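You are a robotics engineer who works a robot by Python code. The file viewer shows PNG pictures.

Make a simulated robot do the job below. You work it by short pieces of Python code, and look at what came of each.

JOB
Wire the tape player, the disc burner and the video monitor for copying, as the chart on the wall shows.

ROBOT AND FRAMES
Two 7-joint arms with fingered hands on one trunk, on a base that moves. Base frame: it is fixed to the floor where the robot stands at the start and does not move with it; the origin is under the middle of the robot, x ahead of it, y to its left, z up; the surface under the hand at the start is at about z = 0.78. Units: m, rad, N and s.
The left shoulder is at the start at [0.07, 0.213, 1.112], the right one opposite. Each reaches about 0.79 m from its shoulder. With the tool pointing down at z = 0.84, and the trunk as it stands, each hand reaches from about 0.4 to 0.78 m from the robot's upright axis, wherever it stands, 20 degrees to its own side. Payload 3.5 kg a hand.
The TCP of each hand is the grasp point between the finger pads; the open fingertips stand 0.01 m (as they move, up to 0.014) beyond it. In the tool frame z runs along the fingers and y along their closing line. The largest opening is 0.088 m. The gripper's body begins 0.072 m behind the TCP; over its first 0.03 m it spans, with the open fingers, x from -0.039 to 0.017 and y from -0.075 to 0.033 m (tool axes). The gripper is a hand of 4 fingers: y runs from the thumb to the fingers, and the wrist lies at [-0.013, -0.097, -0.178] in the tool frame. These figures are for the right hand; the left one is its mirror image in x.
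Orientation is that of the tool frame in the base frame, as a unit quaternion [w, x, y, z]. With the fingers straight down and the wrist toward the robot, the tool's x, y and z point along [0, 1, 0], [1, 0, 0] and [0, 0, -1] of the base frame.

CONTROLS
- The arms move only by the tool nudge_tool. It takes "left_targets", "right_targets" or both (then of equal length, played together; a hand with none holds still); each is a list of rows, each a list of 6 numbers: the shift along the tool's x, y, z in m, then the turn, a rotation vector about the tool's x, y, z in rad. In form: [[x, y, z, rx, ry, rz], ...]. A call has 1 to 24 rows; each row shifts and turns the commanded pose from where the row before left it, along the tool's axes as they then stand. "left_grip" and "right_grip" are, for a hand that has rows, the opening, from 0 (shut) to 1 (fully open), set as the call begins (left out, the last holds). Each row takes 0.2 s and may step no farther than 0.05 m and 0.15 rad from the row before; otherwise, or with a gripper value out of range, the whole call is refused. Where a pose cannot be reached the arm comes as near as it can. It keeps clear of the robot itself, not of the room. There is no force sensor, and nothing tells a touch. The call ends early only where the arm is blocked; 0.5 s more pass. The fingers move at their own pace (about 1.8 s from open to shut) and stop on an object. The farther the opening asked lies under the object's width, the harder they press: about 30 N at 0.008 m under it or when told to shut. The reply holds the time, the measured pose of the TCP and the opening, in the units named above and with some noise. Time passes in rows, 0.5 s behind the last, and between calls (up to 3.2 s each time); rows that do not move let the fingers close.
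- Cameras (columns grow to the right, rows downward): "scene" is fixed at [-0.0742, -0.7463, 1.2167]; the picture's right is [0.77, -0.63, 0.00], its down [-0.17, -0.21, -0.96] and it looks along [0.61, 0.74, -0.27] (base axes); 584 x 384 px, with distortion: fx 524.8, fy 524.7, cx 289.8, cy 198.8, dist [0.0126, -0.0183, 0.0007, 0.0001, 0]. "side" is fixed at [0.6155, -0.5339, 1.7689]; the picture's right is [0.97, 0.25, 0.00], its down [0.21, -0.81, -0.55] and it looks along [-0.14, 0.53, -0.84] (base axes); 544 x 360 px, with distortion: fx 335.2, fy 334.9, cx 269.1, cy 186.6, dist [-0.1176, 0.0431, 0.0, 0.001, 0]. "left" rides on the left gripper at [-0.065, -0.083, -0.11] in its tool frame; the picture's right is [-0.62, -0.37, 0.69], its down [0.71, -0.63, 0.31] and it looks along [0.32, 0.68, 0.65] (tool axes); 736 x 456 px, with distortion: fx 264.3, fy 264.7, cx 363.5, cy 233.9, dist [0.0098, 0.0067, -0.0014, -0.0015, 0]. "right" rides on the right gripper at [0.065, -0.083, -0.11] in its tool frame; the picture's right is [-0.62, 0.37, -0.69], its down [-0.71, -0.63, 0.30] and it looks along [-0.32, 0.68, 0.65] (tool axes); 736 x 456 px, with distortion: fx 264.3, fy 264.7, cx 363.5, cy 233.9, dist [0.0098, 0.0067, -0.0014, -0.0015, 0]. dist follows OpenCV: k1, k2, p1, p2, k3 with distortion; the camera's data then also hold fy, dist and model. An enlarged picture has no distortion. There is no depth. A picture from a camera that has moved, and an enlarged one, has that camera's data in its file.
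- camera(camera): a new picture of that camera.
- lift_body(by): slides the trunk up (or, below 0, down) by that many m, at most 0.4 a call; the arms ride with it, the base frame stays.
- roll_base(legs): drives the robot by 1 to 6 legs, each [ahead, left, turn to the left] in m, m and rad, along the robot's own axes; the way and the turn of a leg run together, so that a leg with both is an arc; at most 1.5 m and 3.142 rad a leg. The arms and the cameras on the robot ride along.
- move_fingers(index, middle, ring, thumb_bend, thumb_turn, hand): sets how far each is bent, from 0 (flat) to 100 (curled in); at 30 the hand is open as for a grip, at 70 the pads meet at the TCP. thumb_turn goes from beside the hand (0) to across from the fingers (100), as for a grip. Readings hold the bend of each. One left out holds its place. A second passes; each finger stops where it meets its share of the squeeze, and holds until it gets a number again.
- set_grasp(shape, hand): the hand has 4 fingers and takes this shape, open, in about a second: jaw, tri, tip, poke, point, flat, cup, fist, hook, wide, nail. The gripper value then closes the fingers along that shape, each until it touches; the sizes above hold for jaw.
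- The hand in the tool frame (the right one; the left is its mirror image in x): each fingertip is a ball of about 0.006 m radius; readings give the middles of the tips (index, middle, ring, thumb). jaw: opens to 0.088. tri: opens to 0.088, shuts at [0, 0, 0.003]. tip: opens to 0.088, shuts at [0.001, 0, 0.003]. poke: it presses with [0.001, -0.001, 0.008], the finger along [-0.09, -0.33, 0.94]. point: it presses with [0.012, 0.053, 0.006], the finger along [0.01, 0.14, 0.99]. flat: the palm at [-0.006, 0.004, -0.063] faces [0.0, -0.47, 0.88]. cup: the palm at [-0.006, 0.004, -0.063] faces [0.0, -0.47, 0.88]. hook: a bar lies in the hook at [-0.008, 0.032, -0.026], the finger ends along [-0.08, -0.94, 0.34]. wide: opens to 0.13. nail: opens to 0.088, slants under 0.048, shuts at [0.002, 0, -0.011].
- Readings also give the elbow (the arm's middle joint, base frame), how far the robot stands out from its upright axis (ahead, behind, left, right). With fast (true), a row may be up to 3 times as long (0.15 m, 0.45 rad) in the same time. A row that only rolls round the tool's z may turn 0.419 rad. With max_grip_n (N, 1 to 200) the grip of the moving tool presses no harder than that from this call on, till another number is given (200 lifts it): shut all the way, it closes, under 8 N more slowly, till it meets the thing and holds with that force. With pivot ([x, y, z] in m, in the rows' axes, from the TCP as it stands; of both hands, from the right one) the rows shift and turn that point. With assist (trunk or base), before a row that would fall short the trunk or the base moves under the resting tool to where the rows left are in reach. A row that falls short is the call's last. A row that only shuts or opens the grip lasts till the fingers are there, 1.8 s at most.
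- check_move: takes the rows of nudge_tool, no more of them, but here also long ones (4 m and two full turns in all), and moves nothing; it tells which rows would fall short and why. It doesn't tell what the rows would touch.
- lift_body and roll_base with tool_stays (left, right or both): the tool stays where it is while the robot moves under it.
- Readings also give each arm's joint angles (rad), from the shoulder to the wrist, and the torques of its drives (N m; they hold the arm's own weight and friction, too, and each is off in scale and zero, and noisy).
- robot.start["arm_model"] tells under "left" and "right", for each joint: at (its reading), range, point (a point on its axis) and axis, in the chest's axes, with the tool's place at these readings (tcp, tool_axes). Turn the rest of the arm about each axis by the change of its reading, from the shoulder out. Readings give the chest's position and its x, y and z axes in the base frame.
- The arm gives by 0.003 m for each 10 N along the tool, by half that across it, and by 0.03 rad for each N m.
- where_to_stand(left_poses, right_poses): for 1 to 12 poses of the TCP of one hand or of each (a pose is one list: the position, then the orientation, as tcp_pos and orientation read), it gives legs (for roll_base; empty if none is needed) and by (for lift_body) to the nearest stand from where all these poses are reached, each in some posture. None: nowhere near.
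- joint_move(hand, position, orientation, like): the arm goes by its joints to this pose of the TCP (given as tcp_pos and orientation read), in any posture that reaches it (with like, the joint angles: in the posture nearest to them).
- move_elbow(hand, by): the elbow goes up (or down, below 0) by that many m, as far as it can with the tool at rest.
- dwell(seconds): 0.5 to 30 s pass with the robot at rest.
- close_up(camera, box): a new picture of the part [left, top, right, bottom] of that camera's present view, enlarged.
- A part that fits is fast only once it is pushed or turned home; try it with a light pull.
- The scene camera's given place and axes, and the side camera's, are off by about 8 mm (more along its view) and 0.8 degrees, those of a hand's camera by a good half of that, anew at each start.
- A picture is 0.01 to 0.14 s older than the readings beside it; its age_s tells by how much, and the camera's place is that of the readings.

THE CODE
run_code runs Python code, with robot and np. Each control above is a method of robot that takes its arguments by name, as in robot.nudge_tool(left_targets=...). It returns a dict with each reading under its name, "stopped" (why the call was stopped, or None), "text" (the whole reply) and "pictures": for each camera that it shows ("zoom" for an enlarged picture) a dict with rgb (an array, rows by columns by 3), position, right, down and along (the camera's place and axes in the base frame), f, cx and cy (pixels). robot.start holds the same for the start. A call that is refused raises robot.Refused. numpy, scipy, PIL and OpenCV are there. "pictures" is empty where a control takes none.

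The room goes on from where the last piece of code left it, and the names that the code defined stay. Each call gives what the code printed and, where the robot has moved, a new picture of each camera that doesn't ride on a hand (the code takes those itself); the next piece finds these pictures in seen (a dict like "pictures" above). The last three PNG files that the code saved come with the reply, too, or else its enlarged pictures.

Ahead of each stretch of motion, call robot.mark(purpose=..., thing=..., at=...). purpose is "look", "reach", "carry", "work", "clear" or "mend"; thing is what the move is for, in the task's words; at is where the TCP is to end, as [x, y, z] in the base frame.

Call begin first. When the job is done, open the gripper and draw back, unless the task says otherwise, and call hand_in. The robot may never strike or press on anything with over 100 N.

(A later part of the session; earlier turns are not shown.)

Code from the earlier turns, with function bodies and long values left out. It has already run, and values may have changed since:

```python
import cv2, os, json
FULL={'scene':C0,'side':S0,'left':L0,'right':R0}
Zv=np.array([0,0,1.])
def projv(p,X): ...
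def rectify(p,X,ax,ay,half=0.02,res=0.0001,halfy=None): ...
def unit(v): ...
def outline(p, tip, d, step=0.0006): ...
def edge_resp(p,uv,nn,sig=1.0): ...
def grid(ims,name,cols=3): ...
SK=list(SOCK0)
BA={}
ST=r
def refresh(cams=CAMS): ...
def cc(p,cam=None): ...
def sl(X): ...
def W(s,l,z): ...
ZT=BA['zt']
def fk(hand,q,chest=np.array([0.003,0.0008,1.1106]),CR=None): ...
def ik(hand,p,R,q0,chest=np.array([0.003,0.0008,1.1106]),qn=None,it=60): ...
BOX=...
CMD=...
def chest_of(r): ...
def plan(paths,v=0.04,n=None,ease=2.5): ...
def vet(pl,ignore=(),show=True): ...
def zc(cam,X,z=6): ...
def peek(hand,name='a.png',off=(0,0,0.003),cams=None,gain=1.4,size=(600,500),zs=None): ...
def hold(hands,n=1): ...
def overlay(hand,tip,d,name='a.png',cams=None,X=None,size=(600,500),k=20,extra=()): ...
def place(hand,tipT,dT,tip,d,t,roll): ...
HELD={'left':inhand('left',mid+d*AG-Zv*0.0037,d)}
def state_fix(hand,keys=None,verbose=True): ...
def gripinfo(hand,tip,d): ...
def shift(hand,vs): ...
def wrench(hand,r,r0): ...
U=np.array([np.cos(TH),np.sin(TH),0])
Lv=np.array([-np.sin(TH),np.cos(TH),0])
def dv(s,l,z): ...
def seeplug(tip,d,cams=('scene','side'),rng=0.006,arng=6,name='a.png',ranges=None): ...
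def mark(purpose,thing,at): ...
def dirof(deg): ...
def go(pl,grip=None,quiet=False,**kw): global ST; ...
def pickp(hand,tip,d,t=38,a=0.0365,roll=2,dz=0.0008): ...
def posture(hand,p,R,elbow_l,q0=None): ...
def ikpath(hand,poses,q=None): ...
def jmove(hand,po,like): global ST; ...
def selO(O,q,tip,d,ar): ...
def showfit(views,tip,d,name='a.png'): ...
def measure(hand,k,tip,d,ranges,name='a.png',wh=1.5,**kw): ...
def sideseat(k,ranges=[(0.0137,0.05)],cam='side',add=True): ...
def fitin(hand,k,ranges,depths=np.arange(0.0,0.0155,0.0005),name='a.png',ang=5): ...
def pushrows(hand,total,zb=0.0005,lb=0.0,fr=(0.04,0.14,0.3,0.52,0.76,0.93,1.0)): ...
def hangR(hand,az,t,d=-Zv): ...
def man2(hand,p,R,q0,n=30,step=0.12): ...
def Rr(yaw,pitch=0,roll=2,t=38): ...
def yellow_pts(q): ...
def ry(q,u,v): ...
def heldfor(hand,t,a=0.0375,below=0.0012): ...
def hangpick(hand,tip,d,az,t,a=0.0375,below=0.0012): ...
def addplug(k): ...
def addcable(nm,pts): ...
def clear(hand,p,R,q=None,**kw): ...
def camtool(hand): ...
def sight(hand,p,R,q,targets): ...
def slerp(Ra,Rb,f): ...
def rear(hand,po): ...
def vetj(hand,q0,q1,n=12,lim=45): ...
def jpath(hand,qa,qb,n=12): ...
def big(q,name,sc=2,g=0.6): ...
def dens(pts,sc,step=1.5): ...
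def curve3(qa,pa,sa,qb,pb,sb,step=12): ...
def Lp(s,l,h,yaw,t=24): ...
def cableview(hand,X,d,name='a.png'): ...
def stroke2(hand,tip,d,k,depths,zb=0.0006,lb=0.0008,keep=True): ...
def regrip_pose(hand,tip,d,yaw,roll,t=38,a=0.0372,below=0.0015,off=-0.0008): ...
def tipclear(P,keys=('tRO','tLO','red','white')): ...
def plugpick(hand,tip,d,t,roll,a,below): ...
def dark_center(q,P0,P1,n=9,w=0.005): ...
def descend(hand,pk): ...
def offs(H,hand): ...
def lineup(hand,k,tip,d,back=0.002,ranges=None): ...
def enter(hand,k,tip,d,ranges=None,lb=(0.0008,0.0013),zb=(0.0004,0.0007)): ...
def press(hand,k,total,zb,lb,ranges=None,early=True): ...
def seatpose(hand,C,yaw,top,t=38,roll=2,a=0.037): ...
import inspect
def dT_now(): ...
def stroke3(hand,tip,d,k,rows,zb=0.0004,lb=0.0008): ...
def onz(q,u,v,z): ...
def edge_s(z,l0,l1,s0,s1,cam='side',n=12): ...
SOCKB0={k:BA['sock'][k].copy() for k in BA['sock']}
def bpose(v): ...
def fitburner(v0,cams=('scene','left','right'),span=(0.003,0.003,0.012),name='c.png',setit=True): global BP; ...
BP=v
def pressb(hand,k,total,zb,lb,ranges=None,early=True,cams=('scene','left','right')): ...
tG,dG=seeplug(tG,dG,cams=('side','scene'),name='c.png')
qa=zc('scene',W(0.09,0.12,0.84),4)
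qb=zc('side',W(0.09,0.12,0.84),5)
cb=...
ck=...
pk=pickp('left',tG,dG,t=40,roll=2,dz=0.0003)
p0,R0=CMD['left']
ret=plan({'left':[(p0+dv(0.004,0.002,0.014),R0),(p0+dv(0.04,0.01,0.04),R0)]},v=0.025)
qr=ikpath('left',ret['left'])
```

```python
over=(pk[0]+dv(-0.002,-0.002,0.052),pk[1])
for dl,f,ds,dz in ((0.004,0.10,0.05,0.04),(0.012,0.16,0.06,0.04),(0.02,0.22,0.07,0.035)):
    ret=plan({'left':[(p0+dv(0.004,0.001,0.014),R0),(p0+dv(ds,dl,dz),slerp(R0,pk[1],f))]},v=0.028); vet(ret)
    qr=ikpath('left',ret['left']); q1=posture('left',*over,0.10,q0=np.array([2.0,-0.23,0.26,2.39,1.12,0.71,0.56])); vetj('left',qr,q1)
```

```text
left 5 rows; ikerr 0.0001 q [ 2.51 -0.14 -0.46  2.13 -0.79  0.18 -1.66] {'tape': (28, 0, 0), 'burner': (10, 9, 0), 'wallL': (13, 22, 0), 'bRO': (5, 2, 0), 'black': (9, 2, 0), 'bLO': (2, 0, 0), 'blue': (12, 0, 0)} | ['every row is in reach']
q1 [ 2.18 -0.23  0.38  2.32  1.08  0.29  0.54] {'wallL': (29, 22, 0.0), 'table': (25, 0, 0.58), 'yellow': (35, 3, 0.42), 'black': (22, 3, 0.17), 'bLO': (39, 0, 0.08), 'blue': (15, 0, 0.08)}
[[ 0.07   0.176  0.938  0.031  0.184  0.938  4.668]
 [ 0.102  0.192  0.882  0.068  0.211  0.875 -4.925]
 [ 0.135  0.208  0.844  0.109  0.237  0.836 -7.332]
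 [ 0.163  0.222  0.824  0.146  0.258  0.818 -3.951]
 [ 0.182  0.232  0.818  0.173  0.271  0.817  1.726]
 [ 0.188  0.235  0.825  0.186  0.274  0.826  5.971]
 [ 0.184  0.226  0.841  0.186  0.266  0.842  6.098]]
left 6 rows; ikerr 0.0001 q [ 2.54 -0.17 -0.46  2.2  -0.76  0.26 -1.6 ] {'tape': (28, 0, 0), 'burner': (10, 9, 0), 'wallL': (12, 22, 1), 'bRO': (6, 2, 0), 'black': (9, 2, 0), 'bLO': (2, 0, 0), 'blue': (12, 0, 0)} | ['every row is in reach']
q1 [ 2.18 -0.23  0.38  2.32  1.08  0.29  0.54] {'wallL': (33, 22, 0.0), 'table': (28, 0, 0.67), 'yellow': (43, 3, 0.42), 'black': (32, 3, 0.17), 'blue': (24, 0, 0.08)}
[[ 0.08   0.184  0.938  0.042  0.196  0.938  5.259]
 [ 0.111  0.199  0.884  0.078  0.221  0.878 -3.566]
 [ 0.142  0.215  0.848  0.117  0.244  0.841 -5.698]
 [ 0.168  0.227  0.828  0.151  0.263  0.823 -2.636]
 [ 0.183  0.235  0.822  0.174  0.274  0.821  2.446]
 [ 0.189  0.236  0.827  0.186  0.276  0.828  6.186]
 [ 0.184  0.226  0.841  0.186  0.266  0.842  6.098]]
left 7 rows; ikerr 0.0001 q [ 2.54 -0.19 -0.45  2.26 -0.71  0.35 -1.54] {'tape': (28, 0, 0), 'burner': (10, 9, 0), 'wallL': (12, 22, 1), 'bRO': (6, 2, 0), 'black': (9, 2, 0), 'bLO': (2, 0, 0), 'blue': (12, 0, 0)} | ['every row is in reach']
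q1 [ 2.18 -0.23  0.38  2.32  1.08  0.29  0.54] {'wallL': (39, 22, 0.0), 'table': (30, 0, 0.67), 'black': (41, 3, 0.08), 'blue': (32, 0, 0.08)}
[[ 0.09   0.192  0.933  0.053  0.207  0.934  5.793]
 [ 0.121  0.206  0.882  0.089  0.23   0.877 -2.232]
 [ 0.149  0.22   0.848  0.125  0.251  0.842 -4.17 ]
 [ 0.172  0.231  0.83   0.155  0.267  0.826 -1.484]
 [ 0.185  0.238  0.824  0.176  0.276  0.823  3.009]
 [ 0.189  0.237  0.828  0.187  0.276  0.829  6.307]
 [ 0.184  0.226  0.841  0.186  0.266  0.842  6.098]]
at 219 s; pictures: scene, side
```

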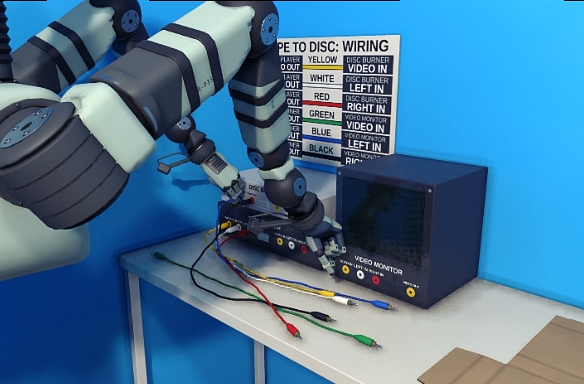

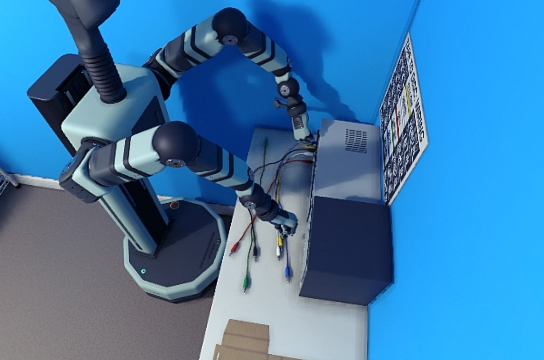

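```python
mark('clear','blue cable plug',p0+dv(0.07,0.02,0.035))
go(shift('left',[U*0.001,U*0.0015]),grip={'left':0.21},quiet=True)
p0,R0=CMD['left']
ret=plan({'left':[(p0+dv(0.004,0.001,0.014),R0),(p0+dv(0.07,0.02,0.035),slerp(R0,pk[1],0.22))]},v=0.028)
go(ret)
over=(pk[0]+dv(-0.002,-0.002,0.045),pk[1])
qr=np.array(ST['left_joint angles']); q1=posture('left',*over,0.10,q0=np.array([2.0,-0.23,0.26,2.39,1.12,0.71,0.56])); vetj('left',qr,q1)
mark('reach','green cable plug',pk[0])
jmove('left',over,q1)
refresh(); fitburner(BP+[-0.0005,0,0],span=(0.002,0.002,0.008))
r1=sideseat('bRO'); r2=sideseat('bLO'); r3=sideseat('bRO',cam='scene'); r4=sideseat('bLO',cam='scene')
tG,dG=seeplug(tG,dG,cams=('scene','left'),name='a.png',rng=0.003,arng=4)
```

```text
left slz [0.089  0.1937 0.9322] dev mm [ 0.2  1.3 -0.6] rot [-0.002  0.     0.004] gap 0.0183 idx [-0.0004  0.0154  0.0033] th [-0.0004 -0.0163  0.0031] 
   q [2.55, -0.182, -0.456, 2.258, -0.714, 0.342, -1.539] elbow [0.333 0.143 1.338] tq [11.89, -0.88, -2.9, -1.88, -0.47, 0.32, 0.07]
clock 222.0 chest [0.0029, 0.0004, 1.1115] stopped None
q1 [ 2.15 -0.24  0.37  2.3   1.08  0.3   0.54] {'wallL': (38, 22, 0.0), 'table': (27, 0, 0.67), 'black': (42, 3, 0.08), 'blue': (34, 0, 0.08)}
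[[ 0.091  0.193  0.935  0.054  0.208  0.936  6.019]
 [ 0.121  0.207  0.883  0.089  0.231  0.878 -1.994]
 [ 0.149  0.221  0.848  0.124  0.252  0.842 -3.902]
 [ 0.171  0.233  0.828  0.154  0.269  0.824 -1.229]
 [ 0.184  0.239  0.82   0.175  0.277  0.819  3.191]
 [ 0.188  0.237  0.823  0.186  0.277  0.824  6.384]
 [ 0.184  0.226  0.834  0.186  0.266  0.835  6.098]]
left slz [0.1835 0.225  0.8336] dev mm [-0.3 -1.1  0.1] rot [-0.001 -0.002  0.003] gap 0.0183 idx [-0.0004  0.0154  0.0033] th [-0.0004 -0.0163  0.0031] 
   q [2.157, -0.253, 0.367, 2.311, 1.079, 0.298, 0.567] elbow [0.273 0.094 1.247] tq [12.26, 1.08, -1.21, 0.99, 1.07, -0.03, 0.05]
clock 224.8 chest [0.003, 0.0001, 1.112] stopped None
state fix left [] [0. 0. 0. 0. 0. 0.] res []
state fix right ['tRI', 'mVI', 'mVO'] [-0.4 -0.4  0.  -0.7  0.1 -0.4] res [-0.  -0.  -0.1  0.1  0.1  0. ]
burner ds -3.72 dl 0.92 mm turn -1.15 deg
bRO side axial 0.80 lateral -0.80 mm, angle 1.4, score 4.82
bLO side axial 0.80 lateral -0.80 mm, angle 1.0, score 4.76
bRO scene axial 0.15 lateral -0.35 mm, angle -0.2, score 4.43
bLO scene axial -0.10 lateral -0.45 mm, angle 0.2, score 5.56
plug tip [0.1875 0.2658 0.7868] yaw 92.9 moved [-0.5 -0.2  0.3] score 2.91
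at 225 s; pictures: scene, side, c.png, a.png
```

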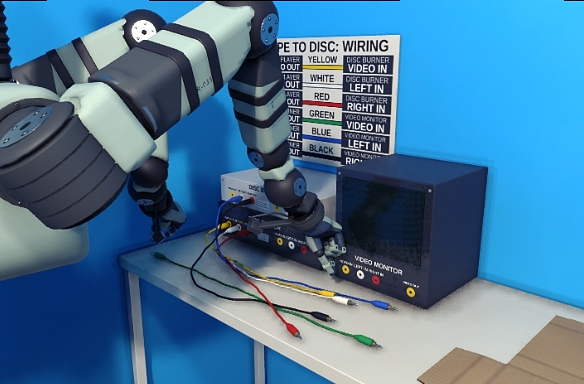

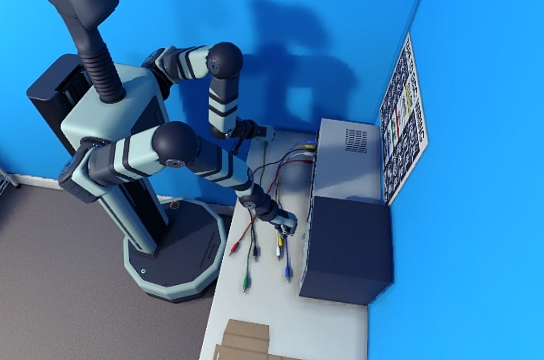

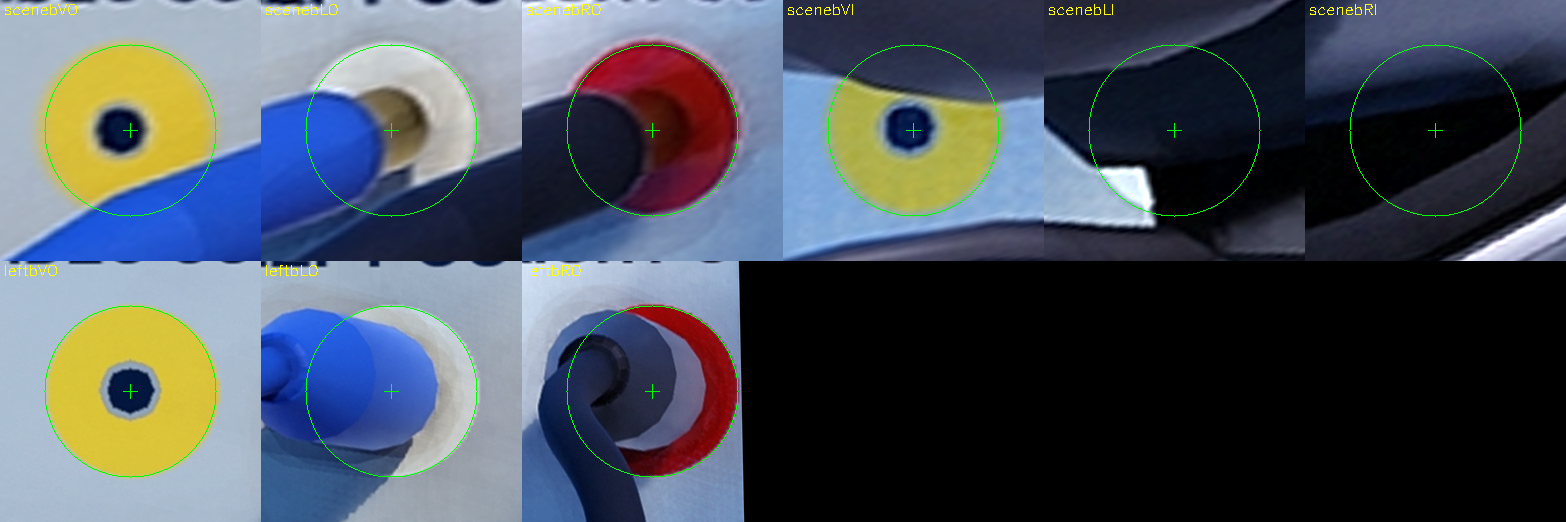

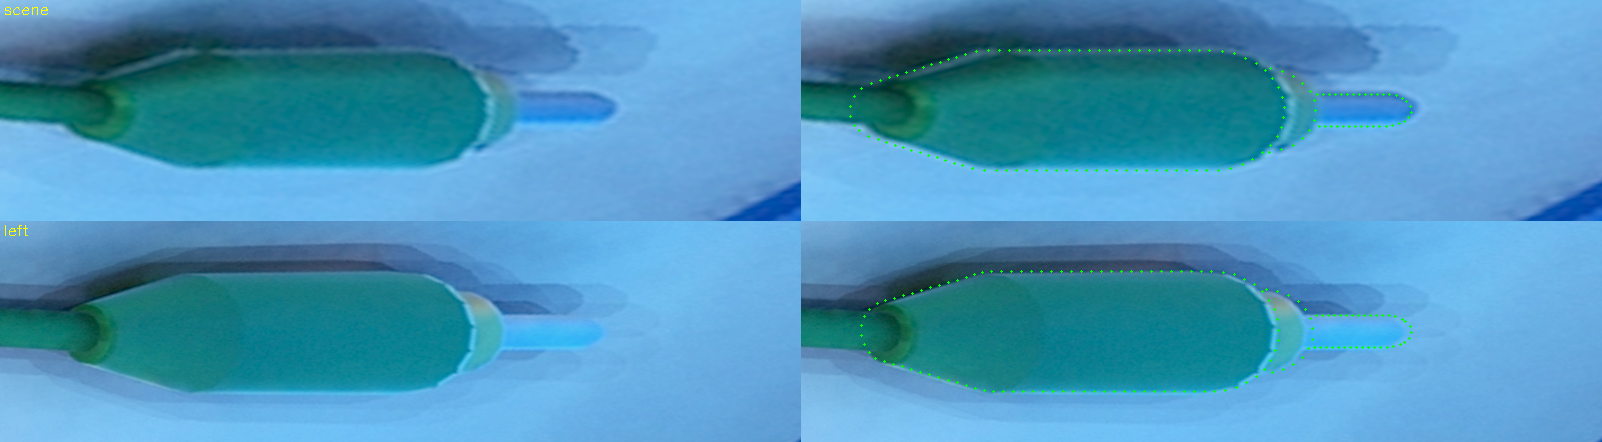

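```python
SEATED=['bRO','bLO']
def fitburner2(v0,span=(0.002,0.002,0.008),name='c.png',hands=(),depth=0.0140):
    global BP
    V=[]; th=np.linspace(0,2*np.pi,60,endpoint=False); T0,_=bpose(v0); PL=[]
    for cam in ('scene',)+tuple(hands):
        fx=state_fix(cam,keys=[k for k in SK if k[0]!='b'],verbose=True)[0] if cam in('left','right') else (lambda q:q)
        for k in [k for k in SK if k[0]=='b']:
            X=T0(SOCKB0[k]); f=cc(FULL[cam],cam); dist=(X-f['position'])@f['along']
            if dist<0.04 or (cam!='scene' and np.linalg.norm(X-f['position'])>0.4): continue
            q=zc(cam,X,min(6,max(1.5,dist*24)))
            if q is None: continue
            q=fx(q); P=SOCKB0[k]+(np.cos(th)[:,None]*Lv+np.sin(th)[:,None]*Zv)*0.0086
            uv=projv(q,T0(P)); tg=np.roll(uv,-1,0)-np.roll(uv,1,0); nn=np.c_[tg[:,1],-tg[:,0]]; nn/=np.linalg.norm(nn,axis=1,keepdims=True)
            V.append((q,k,P,nn,np.linalg.norm(tg,axis=1).mean()/2/(0.0086*2*np.pi/60),1.0 if cam=='scene' else 0.4))
    for k in SEATED:
        t0=T0(SOCKB0[k])+U*depth; q=zc('side',t0-U*0.03); O=outline(q,t0,U,0.0004); O=O[selO(O,q,t0,U,[(0.0137,0.024)])]
        PL.append((q,k,SOCKB0[k]+U*depth-O[:,:1]*U+O[:,1:4],O[:,6:8],2000,1.0))
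    def score(vs,sig):
        tot=0; Ps=[bpose(v)[0] for v in vs]
        for q,k,P,nn,mm,w in V+PL:
            uv=projv(q,np.array([T(P) for T in Ps])); tot=tot+w*np.sqrt(edge_resp(q,uv,nn[None],max(1.0,round(sig*mm*2)/2))).mean(1)
        return tot
    best=np.array(v0,float)
    for f,sig in ((1,0.0005),(0.3,0.0003),(0.1,0.0002)):
        g=np.linspace(-1,1,11); G=np.stack(np.meshgrid(g,g,g),-1).reshape(-1,3)*np.array(span)*f+best; sc=score(G,sig); best=G[sc.argmax()]
    print('burner ds %.2f dl %.2f mm turn %.2f deg'%(best[0]*1000,best[1]*1000,np.degrees(best[2])))
    T,Rz=bpose(best); ims=[]
    for q,k,P,nn,mm,w in V:
        im=rectify(q,T(SOCKB0[k]),-Rz@Lv,-Zv,0.013,0.0001).copy(); im=np.clip(im*min(2.5,220/np.percentile(im,98)),0,255).astype(np.uint8); c=im.shape[0]//2
        cv2.circle(im,(c,c),86,(0,255,0),1); cv2.drawMarker(im,(c,c),(0,255,0),0,15,1); ims.append((im,q['cam']+k))
    if name: grid(ims,name,6)
    BP=best
    for k in SK:
        if k[0]=='b': BA['sock'][k]=T(SOCKB0[k])
    return best
fitburner2(BP); r1=sideseat('bRO'); r2=sideseat('bLO')
tG=W(0.1876,0.2662,ZT+0.006); dG=dirof(92.7)
pk=pickp('left',tG,dG,t=40,roll=2,dz=0.0003)
pl=descend('left',pk); vet(pl); go(pl)
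refresh(); overlay('left',tG,dG,'a.png'); H=gripinfo('left',tG,dG); print(offs(H,'left'))
```

```text
burner ds -4.60 dl 2.04 mm turn -0.95 deg
bRO side axial 0.20 lateral -0.15 mm, angle 1.0, score 4.80
bLO side axial 0.15 lateral 0.15 mm, angle 1.2, score 4.78
left 4 rows; ikerr 0.0001 q [ 1.98 -0.28  0.29  2.2   1.09  0.36  0.61] {'table': (0, 0, 3)} | ['every row is in reach']
left slz [0.1867 0.2282 0.7886] dev mm [0.9 0.1 0.1] rot [ 0.001 -0.003  0.001] gap 0.0188 idx [-0.0004  0.0154  0.0033] th [-0.0004 -0.0163  0.0031] 
   q [1.963, -0.241, 0.337, 2.213, 1.159, 0.374, 0.616] elbow [0.248 0.095 1.195] tq [11.37, 1.52, -1.0, 1.27, 0.47, 0.05, 0.01]
clock 225.9 chest [0.0031, -0.0003, 1.1125] stopped None
in hand [27.6375 -0.2197 26.9256] [0.7654 0.0029 0.6436]
   index a 36.6 up 0.0 lat -15.7 r 15.7
   thumb a 36.8 up 0.2 lat 16.0 r 16.0
2.8223408140710395
at 226 s; pictures: scene, side, c.png, a.png
```

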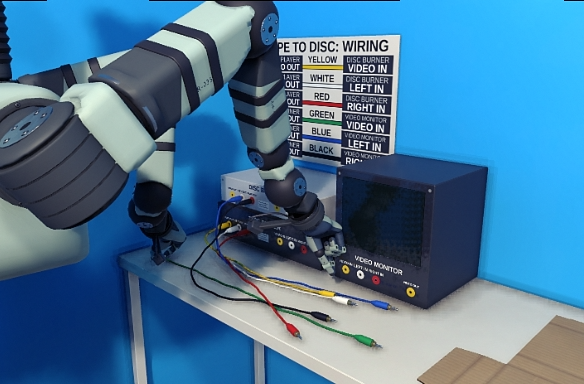

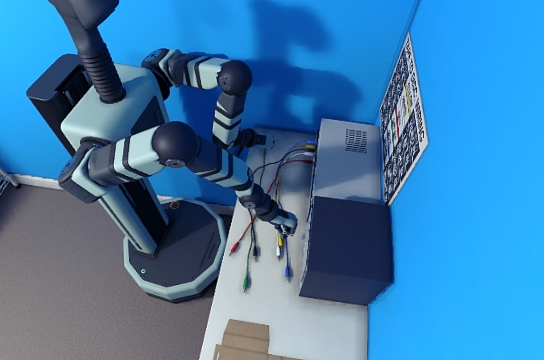

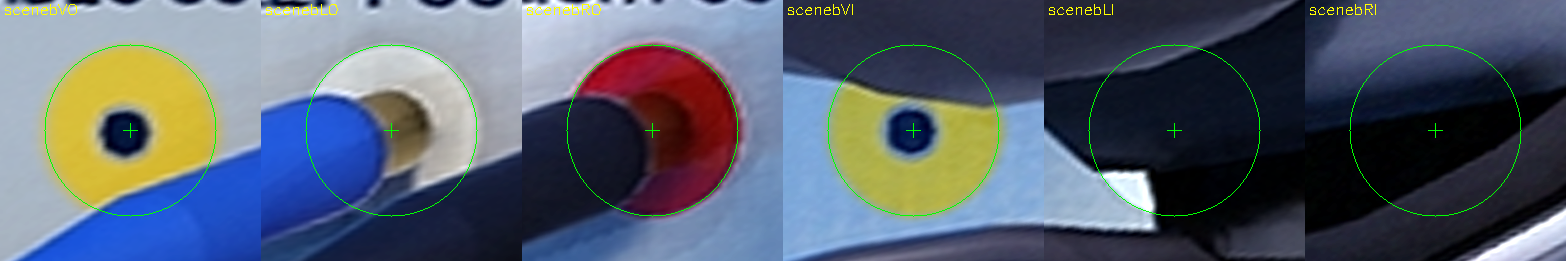

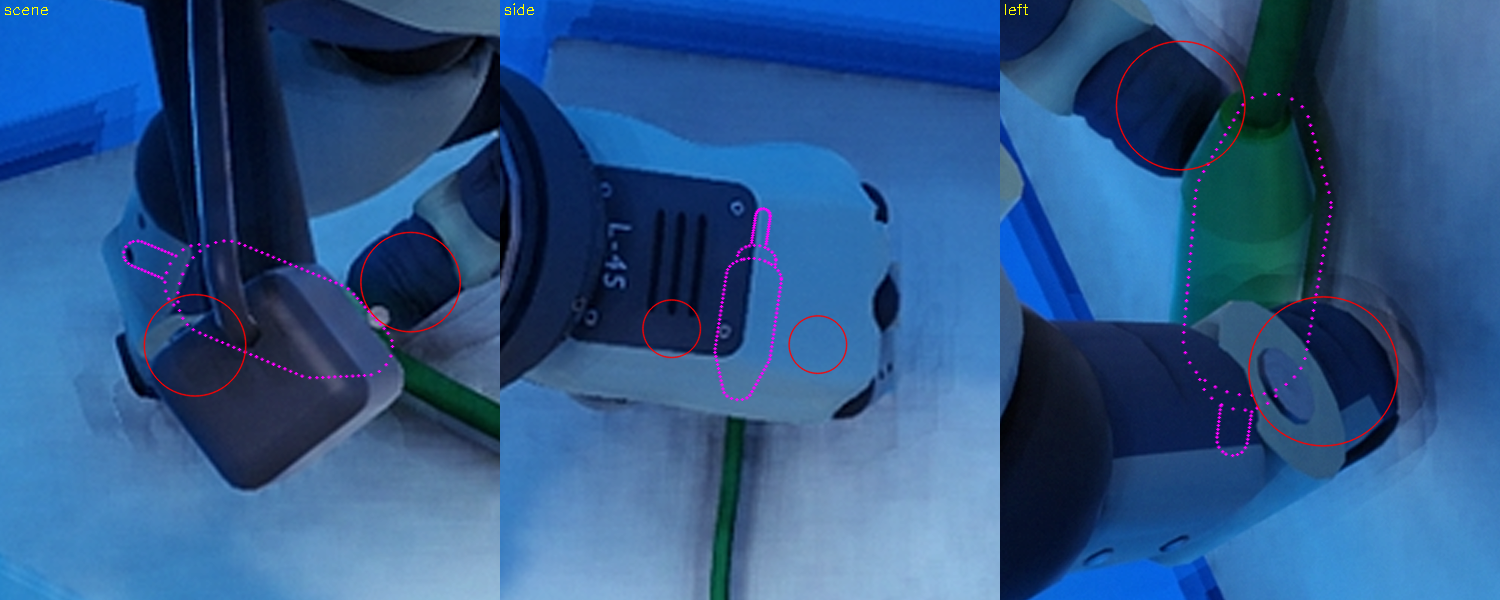

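```python
r_free=ST
go(hold(['left'],2),grip={'left':0.0},max_grip_n=6)
refresh(); overlay('left',tG,dG,'a.png')
t_,d_=measure('left',None,tG,dG,{'left':[(0.037,0.0505),(0,0.004)],'scene':[(0.047,0.0515)]},'b.png',iters=(0.002,0.0015,0.001,0.0006)); H=gripinfo('left',t_,d_); print(offs(H,'left'),sl(t_),d_)
```

```text
left slz [0.1858 0.2291 0.7906] dev mm [0.  1.  2.1] rot [ 0.005 -0.003  0.002] gap 0.0068 idx [-0.0007  0.011   0.0036] th [ 0.     -0.0087  0.0019] 
   q [1.963, -0.243, 0.337, 2.213, 1.161, 0.372, 0.616] elbow [0.248 0.095 1.195] tq [10.42, 0.47, 0.4, 1.53, -0.28, 0.03, 0.13]
clock 227.2 chest [0.0031, -0.0002, 1.1124] stopped None
state fix left ['bVO'] [-0.3  0.3  1.   0.4 -1.3  0.8] res [-0.1  0.1]
fit [('left', 108, 127, 0.05), ('scene', 17, 38, 0.2)] sd [0.13 0.39 0.13 0.09 0.06]
in hand [25.4949 -0.8895 25.2405] [0.753  0.0071 0.658 ]
   index a 33.9 up -0.9 lat -12.1 r 12.2
   thumb a 34.6 up 0.8 lat 7.6 r 7.6
2.229085411285723 [0.1877 0.2638 0.7872] [-0.1528  0.9881 -0.0158]
at 227 s; pictures: scene, side, a.png, b.png
```

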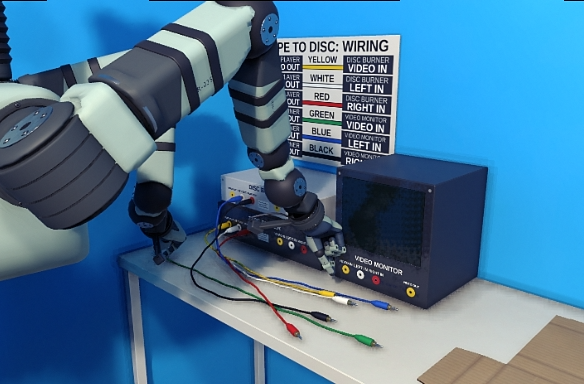

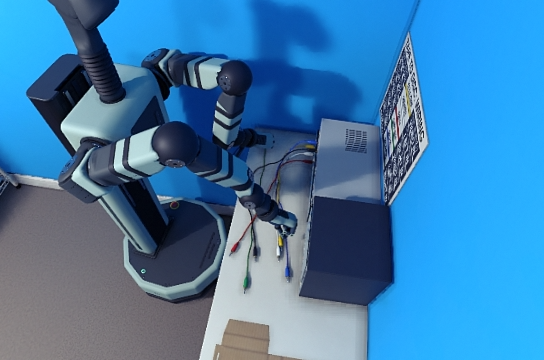

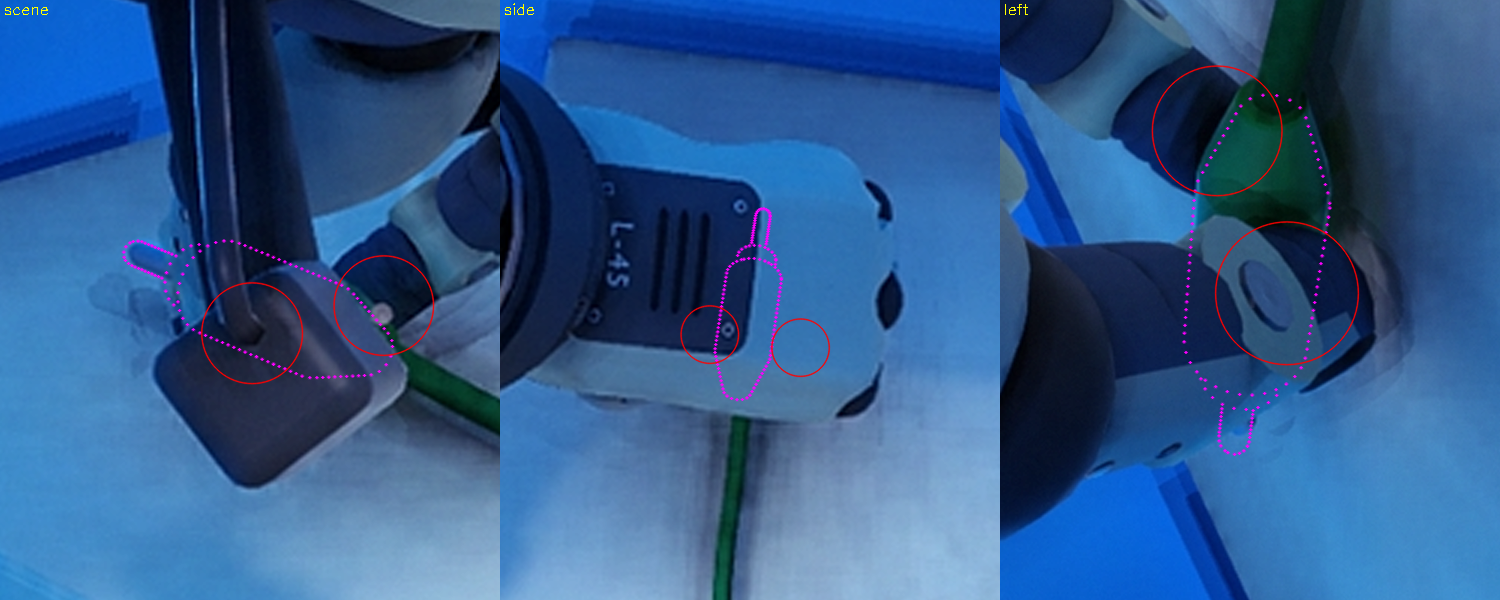

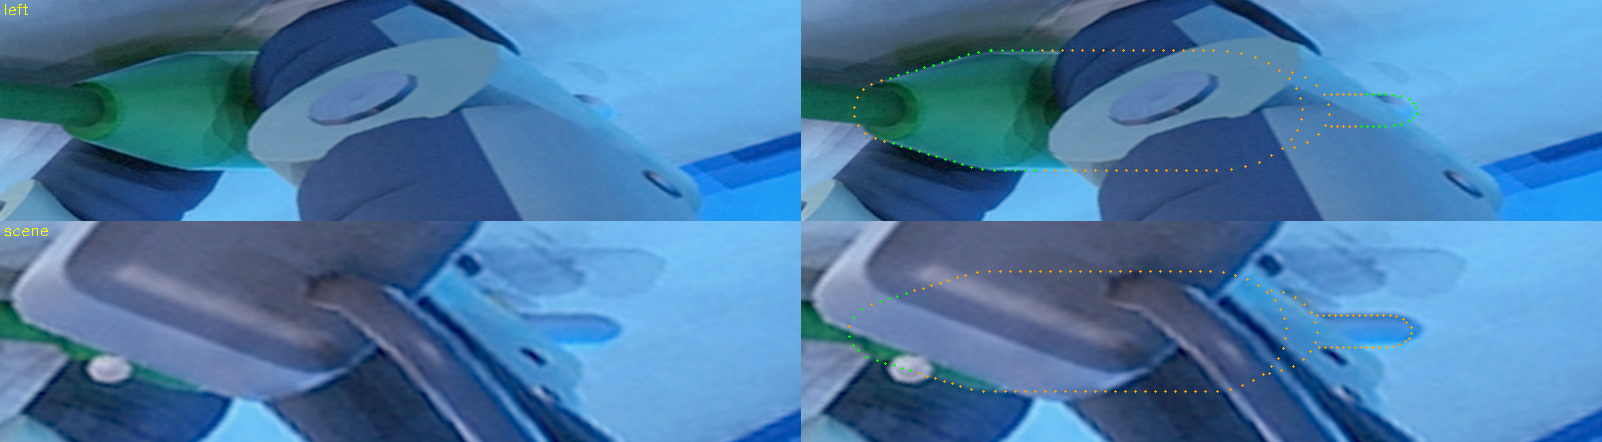

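```python
go(shift('left',[-Zv*0.0015,-Zv*0.003]),grip={'left':0.0},max_grip_n=4.5); print(wrench('left',ST,r_free))
refresh()
t_,d_=measure('left',None,tG,dG,{'left':[(0.037,0.0505),(0,0.004)],'scene':[(0,0.007)]},'b.png',iters=(0.002,0.0015,0.001,0.0006)); H=gripinfo('left',t_,d_); print(offs(H,'left'),sl(t_),d_)
peek('left','a.png')
```

```text
left slz [0.1846 0.2269 0.7896] dev mm [-1.1 -1.1  4.1] rot [ 0.008 -0.008 -0.001] gap 0.0065 idx [-0.0002  0.0099  0.0043] th [-0.0001 -0.0101  0.0028] 
   q [1.958, -0.243, 0.333, 2.204, 1.162, 0.372, 0.614] elbow [0.251 0.096 1.195] tq [8.77, 0.63, 0.4, 1.03, -1.34, 0.22, 0.09]
clock 228.1 chest [0.0025, -0.0014, 1.1132] stopped None
[-0.4  1.   8.3]
state fix left ['bVO'] [ 0.   0.1 -0.4 -0.4  0.7  0.1] res [ 0.1 -0. ]
fit [('left', 100, 127, 0.05), ('scene', 69, 71, 0.09)] sd [0.15 0.37 0.14 0.08 0.04]
in hand [25.9837 -0.8599 26.2136] [0.7518 0.0111 0.6593]
   index a 34.0 up -0.8 lat -11.1 r 11.2
   thumb a 35.1 up 0.4 lat 8.9 r 8.9
2.576089917195188 [0.1871 0.2651 0.787 ] [-0.148   0.9889 -0.0144]
at 228 s; pictures: scene, side, b.png, a.png
```

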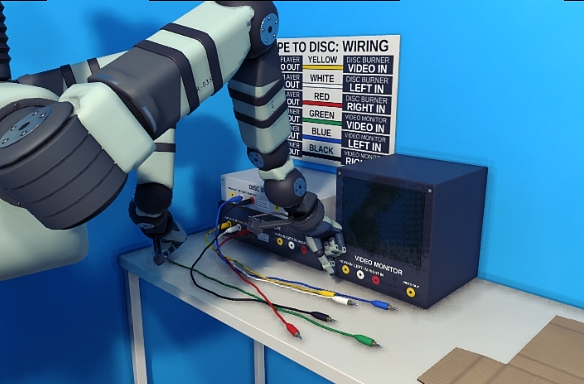

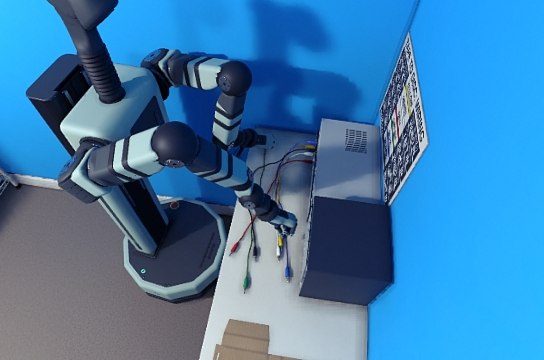

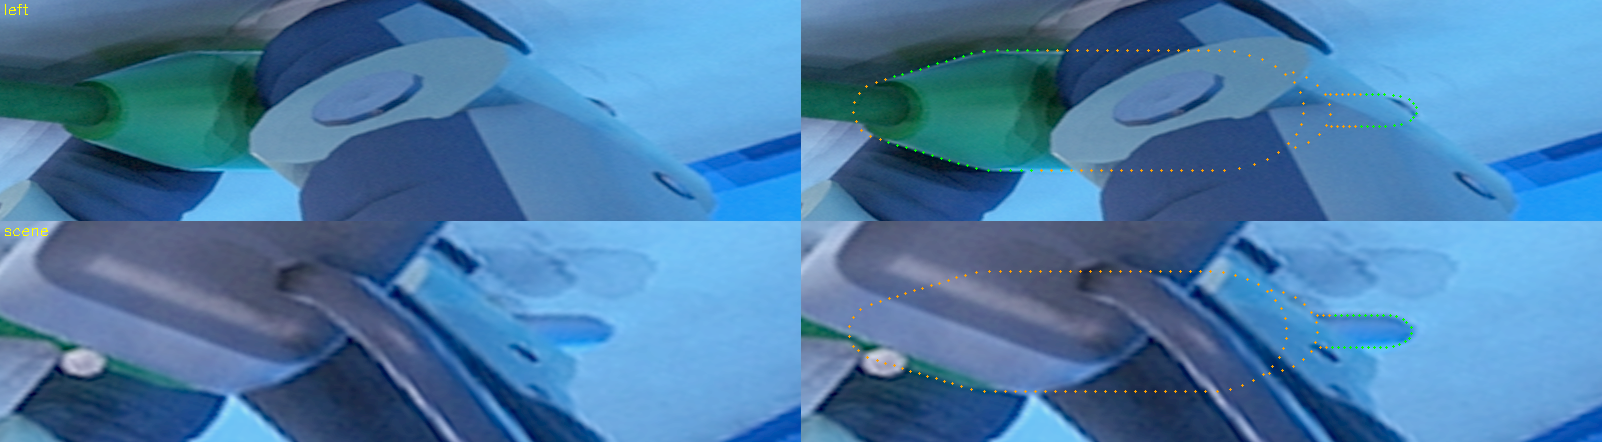

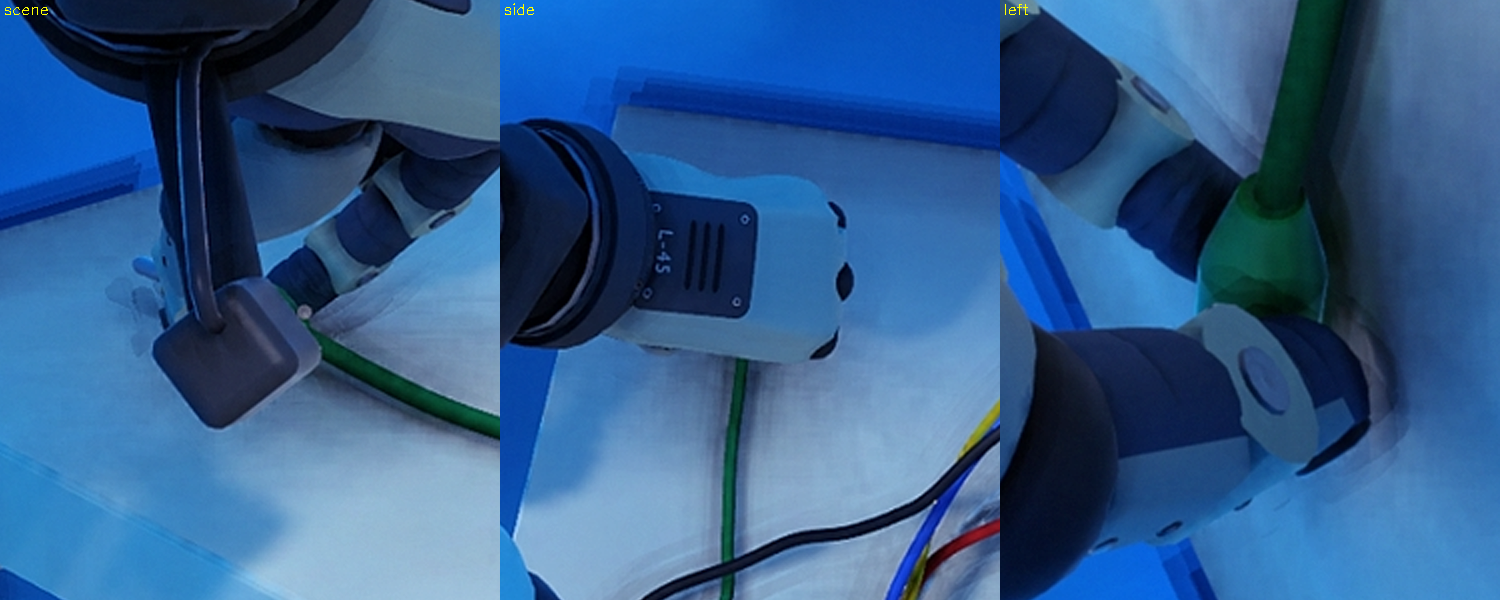

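```python
HELD['left']=(np.array([0.0272,-0.0008,0.0262]),unit(np.array([0.765,0.0,0.644])))
addplug('bLO'); addplug('bRO')
BOX['burner']=((-0.206,-0.005),(-0.069,0.252),(0.868,0.935))
def prepose2(hand,k,roll,pitch,back=0.007,yaw=0.0,t=38):
    d=unit(dirof(yaw)+Zv*np.tan(np.radians(pitch))); return place(hand,*HELD[hand],BA['sock'][k]-U*back,d,t,roll)
qb0=np.array([2.34,-0.05,-0.46,1.9,-0.86,0.02,-1.75]); ch=chest_of(ST)
for roll in (20,24,28,32):
  for el in (0.14,0.18,0.21):
    po=prepose2('left','bVO',roll,7,0.008,-1); pe=prepose2('left','bVO',roll,0,-0.02,-1)
    q=posture('left',*po,el,q0=qb0); q2=ik('left',*pe,q,ch)[0]
    print(roll,el,q.round(2),{k:c for k,c in clear('left',*po,q,chest=ch).items() if c[0]<20},'| end',{k:c for k,c in clear('left',*pe,q2,chest=ch).items() if c[0]<20})
print({k:v['range'] for k,v in enumerate(robot.start['arm_model']['left']['joints'])} if 'joints' in robot.start['arm_model']['left'] else robot.start['arm_model']['left'])
```

```text
20 0.14 [ 2.19 -0.18 -0.7   1.97 -1.07  0.37 -1.95] {'wallL': (-4, 22), 'bLO': (11, 2), 'blue': (-2, 3)} | end {'tape': (15, 0), 'burner': (7, 1), 'wallL': (-1, 22), 'bLO': (-4, 3), 'blue': (-1, 3)}
20 0.18 [ 2.28 -0.04 -0.53  1.99 -0.89  0.31 -2.03] {'wallL': (-6, 22), 'bLO': (11, 2), 'blue': (-2, 3)} | end {'tape': (15, 0), 'burner': (7, 1), 'wallL': (-2, 22), 'bLO': (-4, 3), 'blue': (-1, 3)}
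20 0.21 [ 2.34  0.08 -0.41  2.01 -0.74  0.27 -2.09] {'wallL': (-6, 22), 'bLO': (11, 2), 'blue': (-2, 3)} | end {'tape': (15, 0), 'burner': (7, 1), 'wallL': (-2, 22), 'bLO': (-4, 3), 'blue': (-1, 3)}
24 0.14 [ 2.25 -0.18 -0.61  2.   -0.92  0.36 -1.95] {'wallL': (13, 22), 'bLO': (10, 11), 'blue': (-4, 3)} | end {'tape': (14, 0), 'burner': (7, 1), 'wallL': (15, 22), 'bLO': (-6, 3), 'blue': (-4, 3)}
24 0.18 [ 2.33 -0.03 -0.44  2.02 -0.73  0.3  -2.03] {'wallL': (11, 22), 'bLO': (10, 11), 'blue': (-4, 3)} | end {'tape': (14, 0), 'burner': (7, 1), 'wallL': (14, 22), 'bLO': (-6, 3), 'blue': (-4, 3)}
24 0.21 [ 2.37  0.07 -0.35  2.03 -0.61  0.27 -2.08] {'wallL': (10, 22), 'bLO': (10, 11), 'blue': (-4, 3)} | end {'tape': (14, 0), 'burner': (7, 1), 'wallL': (14, 22), 'bLO': (-6, 3), 'blue': (-4, 3)}
28 0.14 [ 2.3  -0.18 -0.52  2.02 -0.76  0.34 -1.94] {'bLO': (9, 11), 'blue': (-7, 3)} | end {'tape': (14, 0), 'burner': (7, 1), 'bLO': (-8, 3), 'blue': (-6, 3)}
28 0.18 [ 2.37 -0.02 -0.36  2.03 -0.57  0.3  -2.03] {'bLO': (9, 11), 'blue': (-7, 3)} | end {'tape': (14, 0), 'burner': (7, 1), 'bLO': (-8, 3), 'blue': (-6, 3)}
28 0.21 [ 2.4   0.09 -0.26  2.04 -0.45  0.28 -2.08] {'bLO': (9, 11), 'blue': (-7, 3)} | end {'tape': (14, 0), 'burner': (7, 1), 'bLO': (-8, 3), 'blue': (-6, 3)}
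32 0.14 [ 2.34 -0.17 -0.43  2.04 -0.61  0.33 -1.94] {'bLO': (8, 11), 'blue': (-9, 3)} | end {'tape': (13, 0), 'burner': (7, 1), 'bLO': (-8, 3), 'blue': (-7, 3)}
32 0.18 [ 2.39 -0.02 -0.29  2.05 -0.44  0.3  -2.01] {'bLO': (8, 11), 'blue': (-9, 3)} | end {'tape': (13, 0), 'burner': (7, 1), 'bLO': (-8, 3), 'blue': (-7, 3)}
32 0.21 [ 2.41  0.09 -0.19  2.05 -0.32  0.29 -2.07] {'bLO': (8, 11), 'blue': (-9, 3)} | end {'tape': (13, 0), 'burner': (7, 1), 'bLO': (-8, 3), 'blue': (-7, 3)}
{'at': [2.96566, -0.04067, -0.38153, 2.05146, -0.31782, -0.29671, -0.14259], 'range': [[-1.15192, 2.96706], [-0.40143, 2.56563], [-2.56563, 2.56563], [0.03491, 2.51327], [-1.46608, 1.46608], [-2.00713, 2.00713], [-3.00197, 3.00197]], 'point': [[0.0672, 0.1451, 0.0004], [0.0672, 0.2126, 0.0004], [0.0824, 0.209, 0.0875], [0.1445, 0.2112, 0.2866], [0.3237, 0.2925, 0.1806], [0.3822, 0.2955, 0.1382], [0.4155, 0.2955, 0.0944]], 'axis': [[0.0, -1.0, -0.0003], [-0.985, 0.0, 0.1724], [-0.1723, 0.041, -0.9842], [-0.3603, 0.9273, 0.1017], [0.5767, 0.1357, 0.8056], [0.1131, -0.9899, 0.0858], [-0.6051, -0.0002, 0.7961]], 'slides': [False, False, False, False, False, False, False], 'tcp': [0.4798, 0.2829, -0.0392], 'tool_axes': [[0.0, 1.0, 0.0002], [1.0, 0.0, 0.0042], [0.0042, 0.0002, -1.0]]}
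at 228 s; pictures: none, as the robot has not moved
```

```python
p0,R0=CMD['left']
po=prepose2('left','bVO',23.5,6,0.008,-1)
for (ds,dl,dz),(s,l,h,f) in [((0.0,0.0,0.0),(0.125,0.2,0.12,0.25)),((0.025,0.0,0.012),(0.14,0.2,0.115,0.25)),((0.04,0.002,0.015),(0.15,0.2,0.11,0.25))]:
    stg=(po[0]+dv(ds,dl,dz),po[1]); mid=(W(s,l,ZT+h),slerp(R0,po[1],f))
    pl=plan({'left':[(p0+dv(-0.004,-0.004,0.03),slerp(R0,po[1],0.03)),mid]},v=0.028); print('---'); vet(pl)
    qm=ikpath('left',pl['left']); print('elbow',sl(fk('left',qm,ch)[2][3])); q1=posture('left',*stg,0.17,q0=qb0); vetj('left',qm,q1)
```

```text
---
left 8 rows; ikerr 0.0000 q [ 2.38 -0.05  0.42  2.29  0.98  0.43 -0.11] {'table': (4, 0, 0), 'blue': (38, 3, 6)} | ['every row is in reach']
elbow [0.295  0.1506 1.3081]
q1 [ 2.31 -0.06 -0.49  2.   -0.78  0.29 -2.  ] {'tape': (32, 0, 1.0), 'burner': (34, 0, 1.0), 'wallL': (10, 22, 1.0), 'tLO': (32, 0, 0.83), 'red': (39, 3, 0.58), 'white': (26, 2, 0.67), 'tVO': (31, 0, 0.75), 'yellow': (11, 0, 0.58), 'bRO': (29, 9, 0.92), 'black': (18, 14, 0.67), 'bLO': (6, 9, 0.92), 'blue': (-7, 11, 0.92)}
[[ 0.125  0.2    0.901  0.113  0.236  0.901  4.717]
 [ 0.126  0.209  0.869  0.11   0.243  0.869  2.239]
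 [ 0.12   0.212  0.849  0.098  0.243  0.846 -1.224]
 [ 0.106  0.213  0.841  0.079  0.239  0.836 -3.892]
 [ 0.085  0.212  0.845  0.053  0.232  0.84  -4.066]
 [ 0.062  0.21   0.862  0.026  0.221  0.86  -0.735]
 [ 0.039  0.207  0.893  0.001  0.208  0.895  6.   ]]
---
left 8 rows; ikerr 0.0001 q [ 2.37 -0.08  0.44  2.34  1.01  0.45 -0.02] {'table': (4, 0, 0)} | ['every row is in reach']
elbow [0.2946 0.1415 1.305 ]
q1 [ 2.38 -0.08 -0.51  2.12 -0.81  0.3  -2.06] {'wallL': (8, 22, 1.0), 'white': (42, 0, 0.75), 'yellow': (26, 0, 0.67), 'black': (33, 3, 0.92), 'bLO': (28, 0, 1.0), 'blue': (11, 9, 0.83)}
[[ 0.14   0.2    0.896  0.128  0.236  0.896  4.725]
 [ 0.146  0.212  0.866  0.13   0.246  0.865  2.513]
 [ 0.144  0.217  0.847  0.123  0.248  0.844 -1.356]
 [ 0.133  0.218  0.841  0.106  0.244  0.836 -4.745]
 [ 0.114  0.215  0.847  0.082  0.234  0.842 -5.42 ]
 [ 0.089  0.211  0.868  0.053  0.222  0.865 -1.87 ]
 [ 0.064  0.207  0.905  0.026  0.208  0.907  6.   ]]
---
left 8 rows; ikerr 0.0001 q [ 2.35 -0.11  0.45  2.37  1.03  0.46  0.04] {'table': (4, 0, 0)} | ['every row is in reach']
elbow [0.2933 0.1336 1.3008]
q1 [ 2.41 -0.07 -0.52  2.18 -0.83  0.31 -2.1 ] {'wallL': (5, 22, 1.0), 'table': (43, 0, 0.5), 'yellow': (36, 0, 0.75), 'black': (42, 9, 0.83), 'bLO': (42, 0, 1.0), 'blue': (24, 9, 0.83)}
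[[ 0.15   0.2    0.891  0.138  0.236  0.891  4.724]
 [ 0.16   0.215  0.862  0.144  0.25   0.861  2.725]
 [ 0.161  0.222  0.844  0.139  0.253  0.841 -1.447]
 [ 0.151  0.222  0.838  0.125  0.248  0.832 -5.386]
 [ 0.132  0.218  0.845  0.1    0.238  0.839 -6.441]
 [ 0.106  0.214  0.868  0.07   0.224  0.864 -2.715]
 [ 0.079  0.209  0.908  0.041  0.21   0.91   6.   ]]
at 228 s; pictures: scene, side
```

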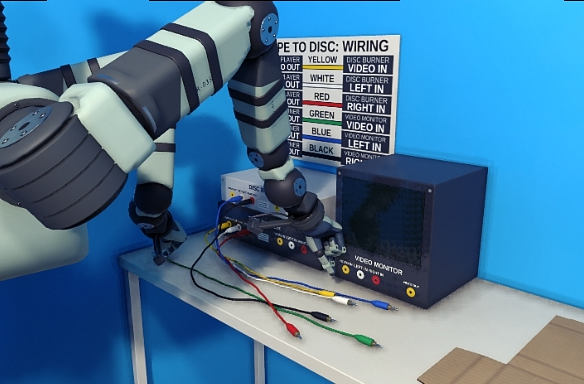

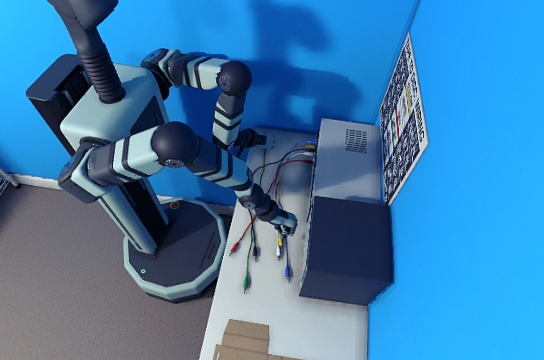

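```python
for (ds,dl,dz),(s,l,h,f) in [((0.022,0.0,0.008),(0.135,0.2,0.115,0.42)),((0.022,0.0,0.008),(0.135,0.2,0.11,0.5)),((0.022,0.0,0.008),(0.14,0.195,0.10,0.5))]:
    stg=(po[0]+dv(ds,dl,dz),po[1]); mid=(W(s,l,ZT+h),slerp(R0,po[1],f))
    pl=plan({'left':[(p0+dv(-0.004,-0.004,0.03),slerp(R0,po[1],0.06)),mid]},v=0.032); print('---'); vet(pl)
    qm=ikpath('left',pl['left']); print('elbow',sl(fk('left',qm,ch)[2][3])); q1=posture('left',*stg,0.18,q0=qb0); vetj('left',qm,q1)
```

```text
---
left 10 rows; ikerr 0.0000 q [ 2.39  0.04  0.4   2.4   0.9   0.65 -0.39] {'table': (4, 0, 0)} | ['every row is in reach']
elbow [0.2925 0.1791 1.3107]
q1 [ 2.39 -0.03 -0.46  2.11 -0.76  0.29 -2.07] {'wallL': (8, 22, 1.0), 'white': (42, 0, 0.75), 'yellow': (26, 0, 0.67), 'bRO': (44, 9, 0.92), 'black': (32, 3, 0.92), 'bLO': (25, 0, 1.0), 'blue': (10, 9, 0.83)}
[[ 0.135  0.2    0.896  0.114  0.231  0.898  6.926]
 [ 0.138  0.211  0.87   0.115  0.241  0.87   4.042]
 [ 0.135  0.216  0.853  0.108  0.243  0.852  0.76 ]
 [ 0.123  0.217  0.847  0.093  0.24   0.844 -1.713]
 [ 0.105  0.215  0.853  0.071  0.232  0.85  -2.123]
 [ 0.083  0.212  0.871  0.046  0.222  0.869  0.409]
 [ 0.061  0.207  0.901  0.023  0.208  0.903  6.   ]]
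---
left 11 rows; ikerr 0.0000 q [ 2.38  0.13  0.37  2.42  0.81  0.75 -0.63] {'table': (5, 0, 0)} | ['every row is in reach']
elbow [0.2895 0.2058 1.3087]
q1 [ 2.39 -0.03 -0.46  2.11 -0.76  0.29 -2.07] {'wallL': (8, 22, 1.0), 'white': (43, 0, 0.67), 'yellow': (27, 0, 0.67), 'bRO': (44, 9, 0.92), 'black': (32, 3, 1.0), 'bLO': (25, 0, 1.0), 'blue': (11, 9, 0.75)}
[[ 0.135  0.2    0.891  0.11   0.228  0.893  7.602]
 [ 0.137  0.21   0.867  0.11   0.237  0.868  4.581]
 [ 0.132  0.215  0.853  0.103  0.24   0.852  1.631]
 [ 0.12   0.217  0.848  0.088  0.238  0.846 -0.396]
 [ 0.102  0.216  0.854  0.068  0.232  0.852 -0.644]
 [ 0.081  0.213  0.872  0.045  0.222  0.871  1.474]
 [ 0.061  0.207  0.901  0.023  0.208  0.903  6.   ]]
---
left 11 rows; ikerr 0.0000 q [ 2.34  0.07  0.38  2.43  0.84  0.77 -0.54] {'table': (5, 0, 0)} | ['every row is in reach']
elbow [0.2827 0.1878 1.3001]
q1 [ 2.39 -0.03 -0.46  2.11 -0.76  0.29 -2.07] {'wallL': (8, 22, 1.0), 'white': (41, 0, 0.75), 'yellow': (24, 0, 0.67), 'bRO': (44, 9, 0.92), 'black': (32, 3, 1.0), 'bLO': (25, 0, 1.0), 'blue': (9, 9, 0.83)}
[[ 0.14   0.195  0.881  0.115  0.223  0.883  7.602]
 [ 0.142  0.208  0.859  0.115  0.235  0.86   4.839]
 [ 0.136  0.215  0.846  0.108  0.24   0.845  1.838]
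 [ 0.124  0.217  0.842  0.092  0.238  0.84  -0.425]
 [ 0.105  0.216  0.85   0.071  0.232  0.847 -0.903]
 [ 0.083  0.213  0.869  0.046  0.222  0.868  1.185]
 [ 0.061  0.207  0.901  0.023  0.208  0.903  6.   ]]
at 228 s; pictures: scene, side
```

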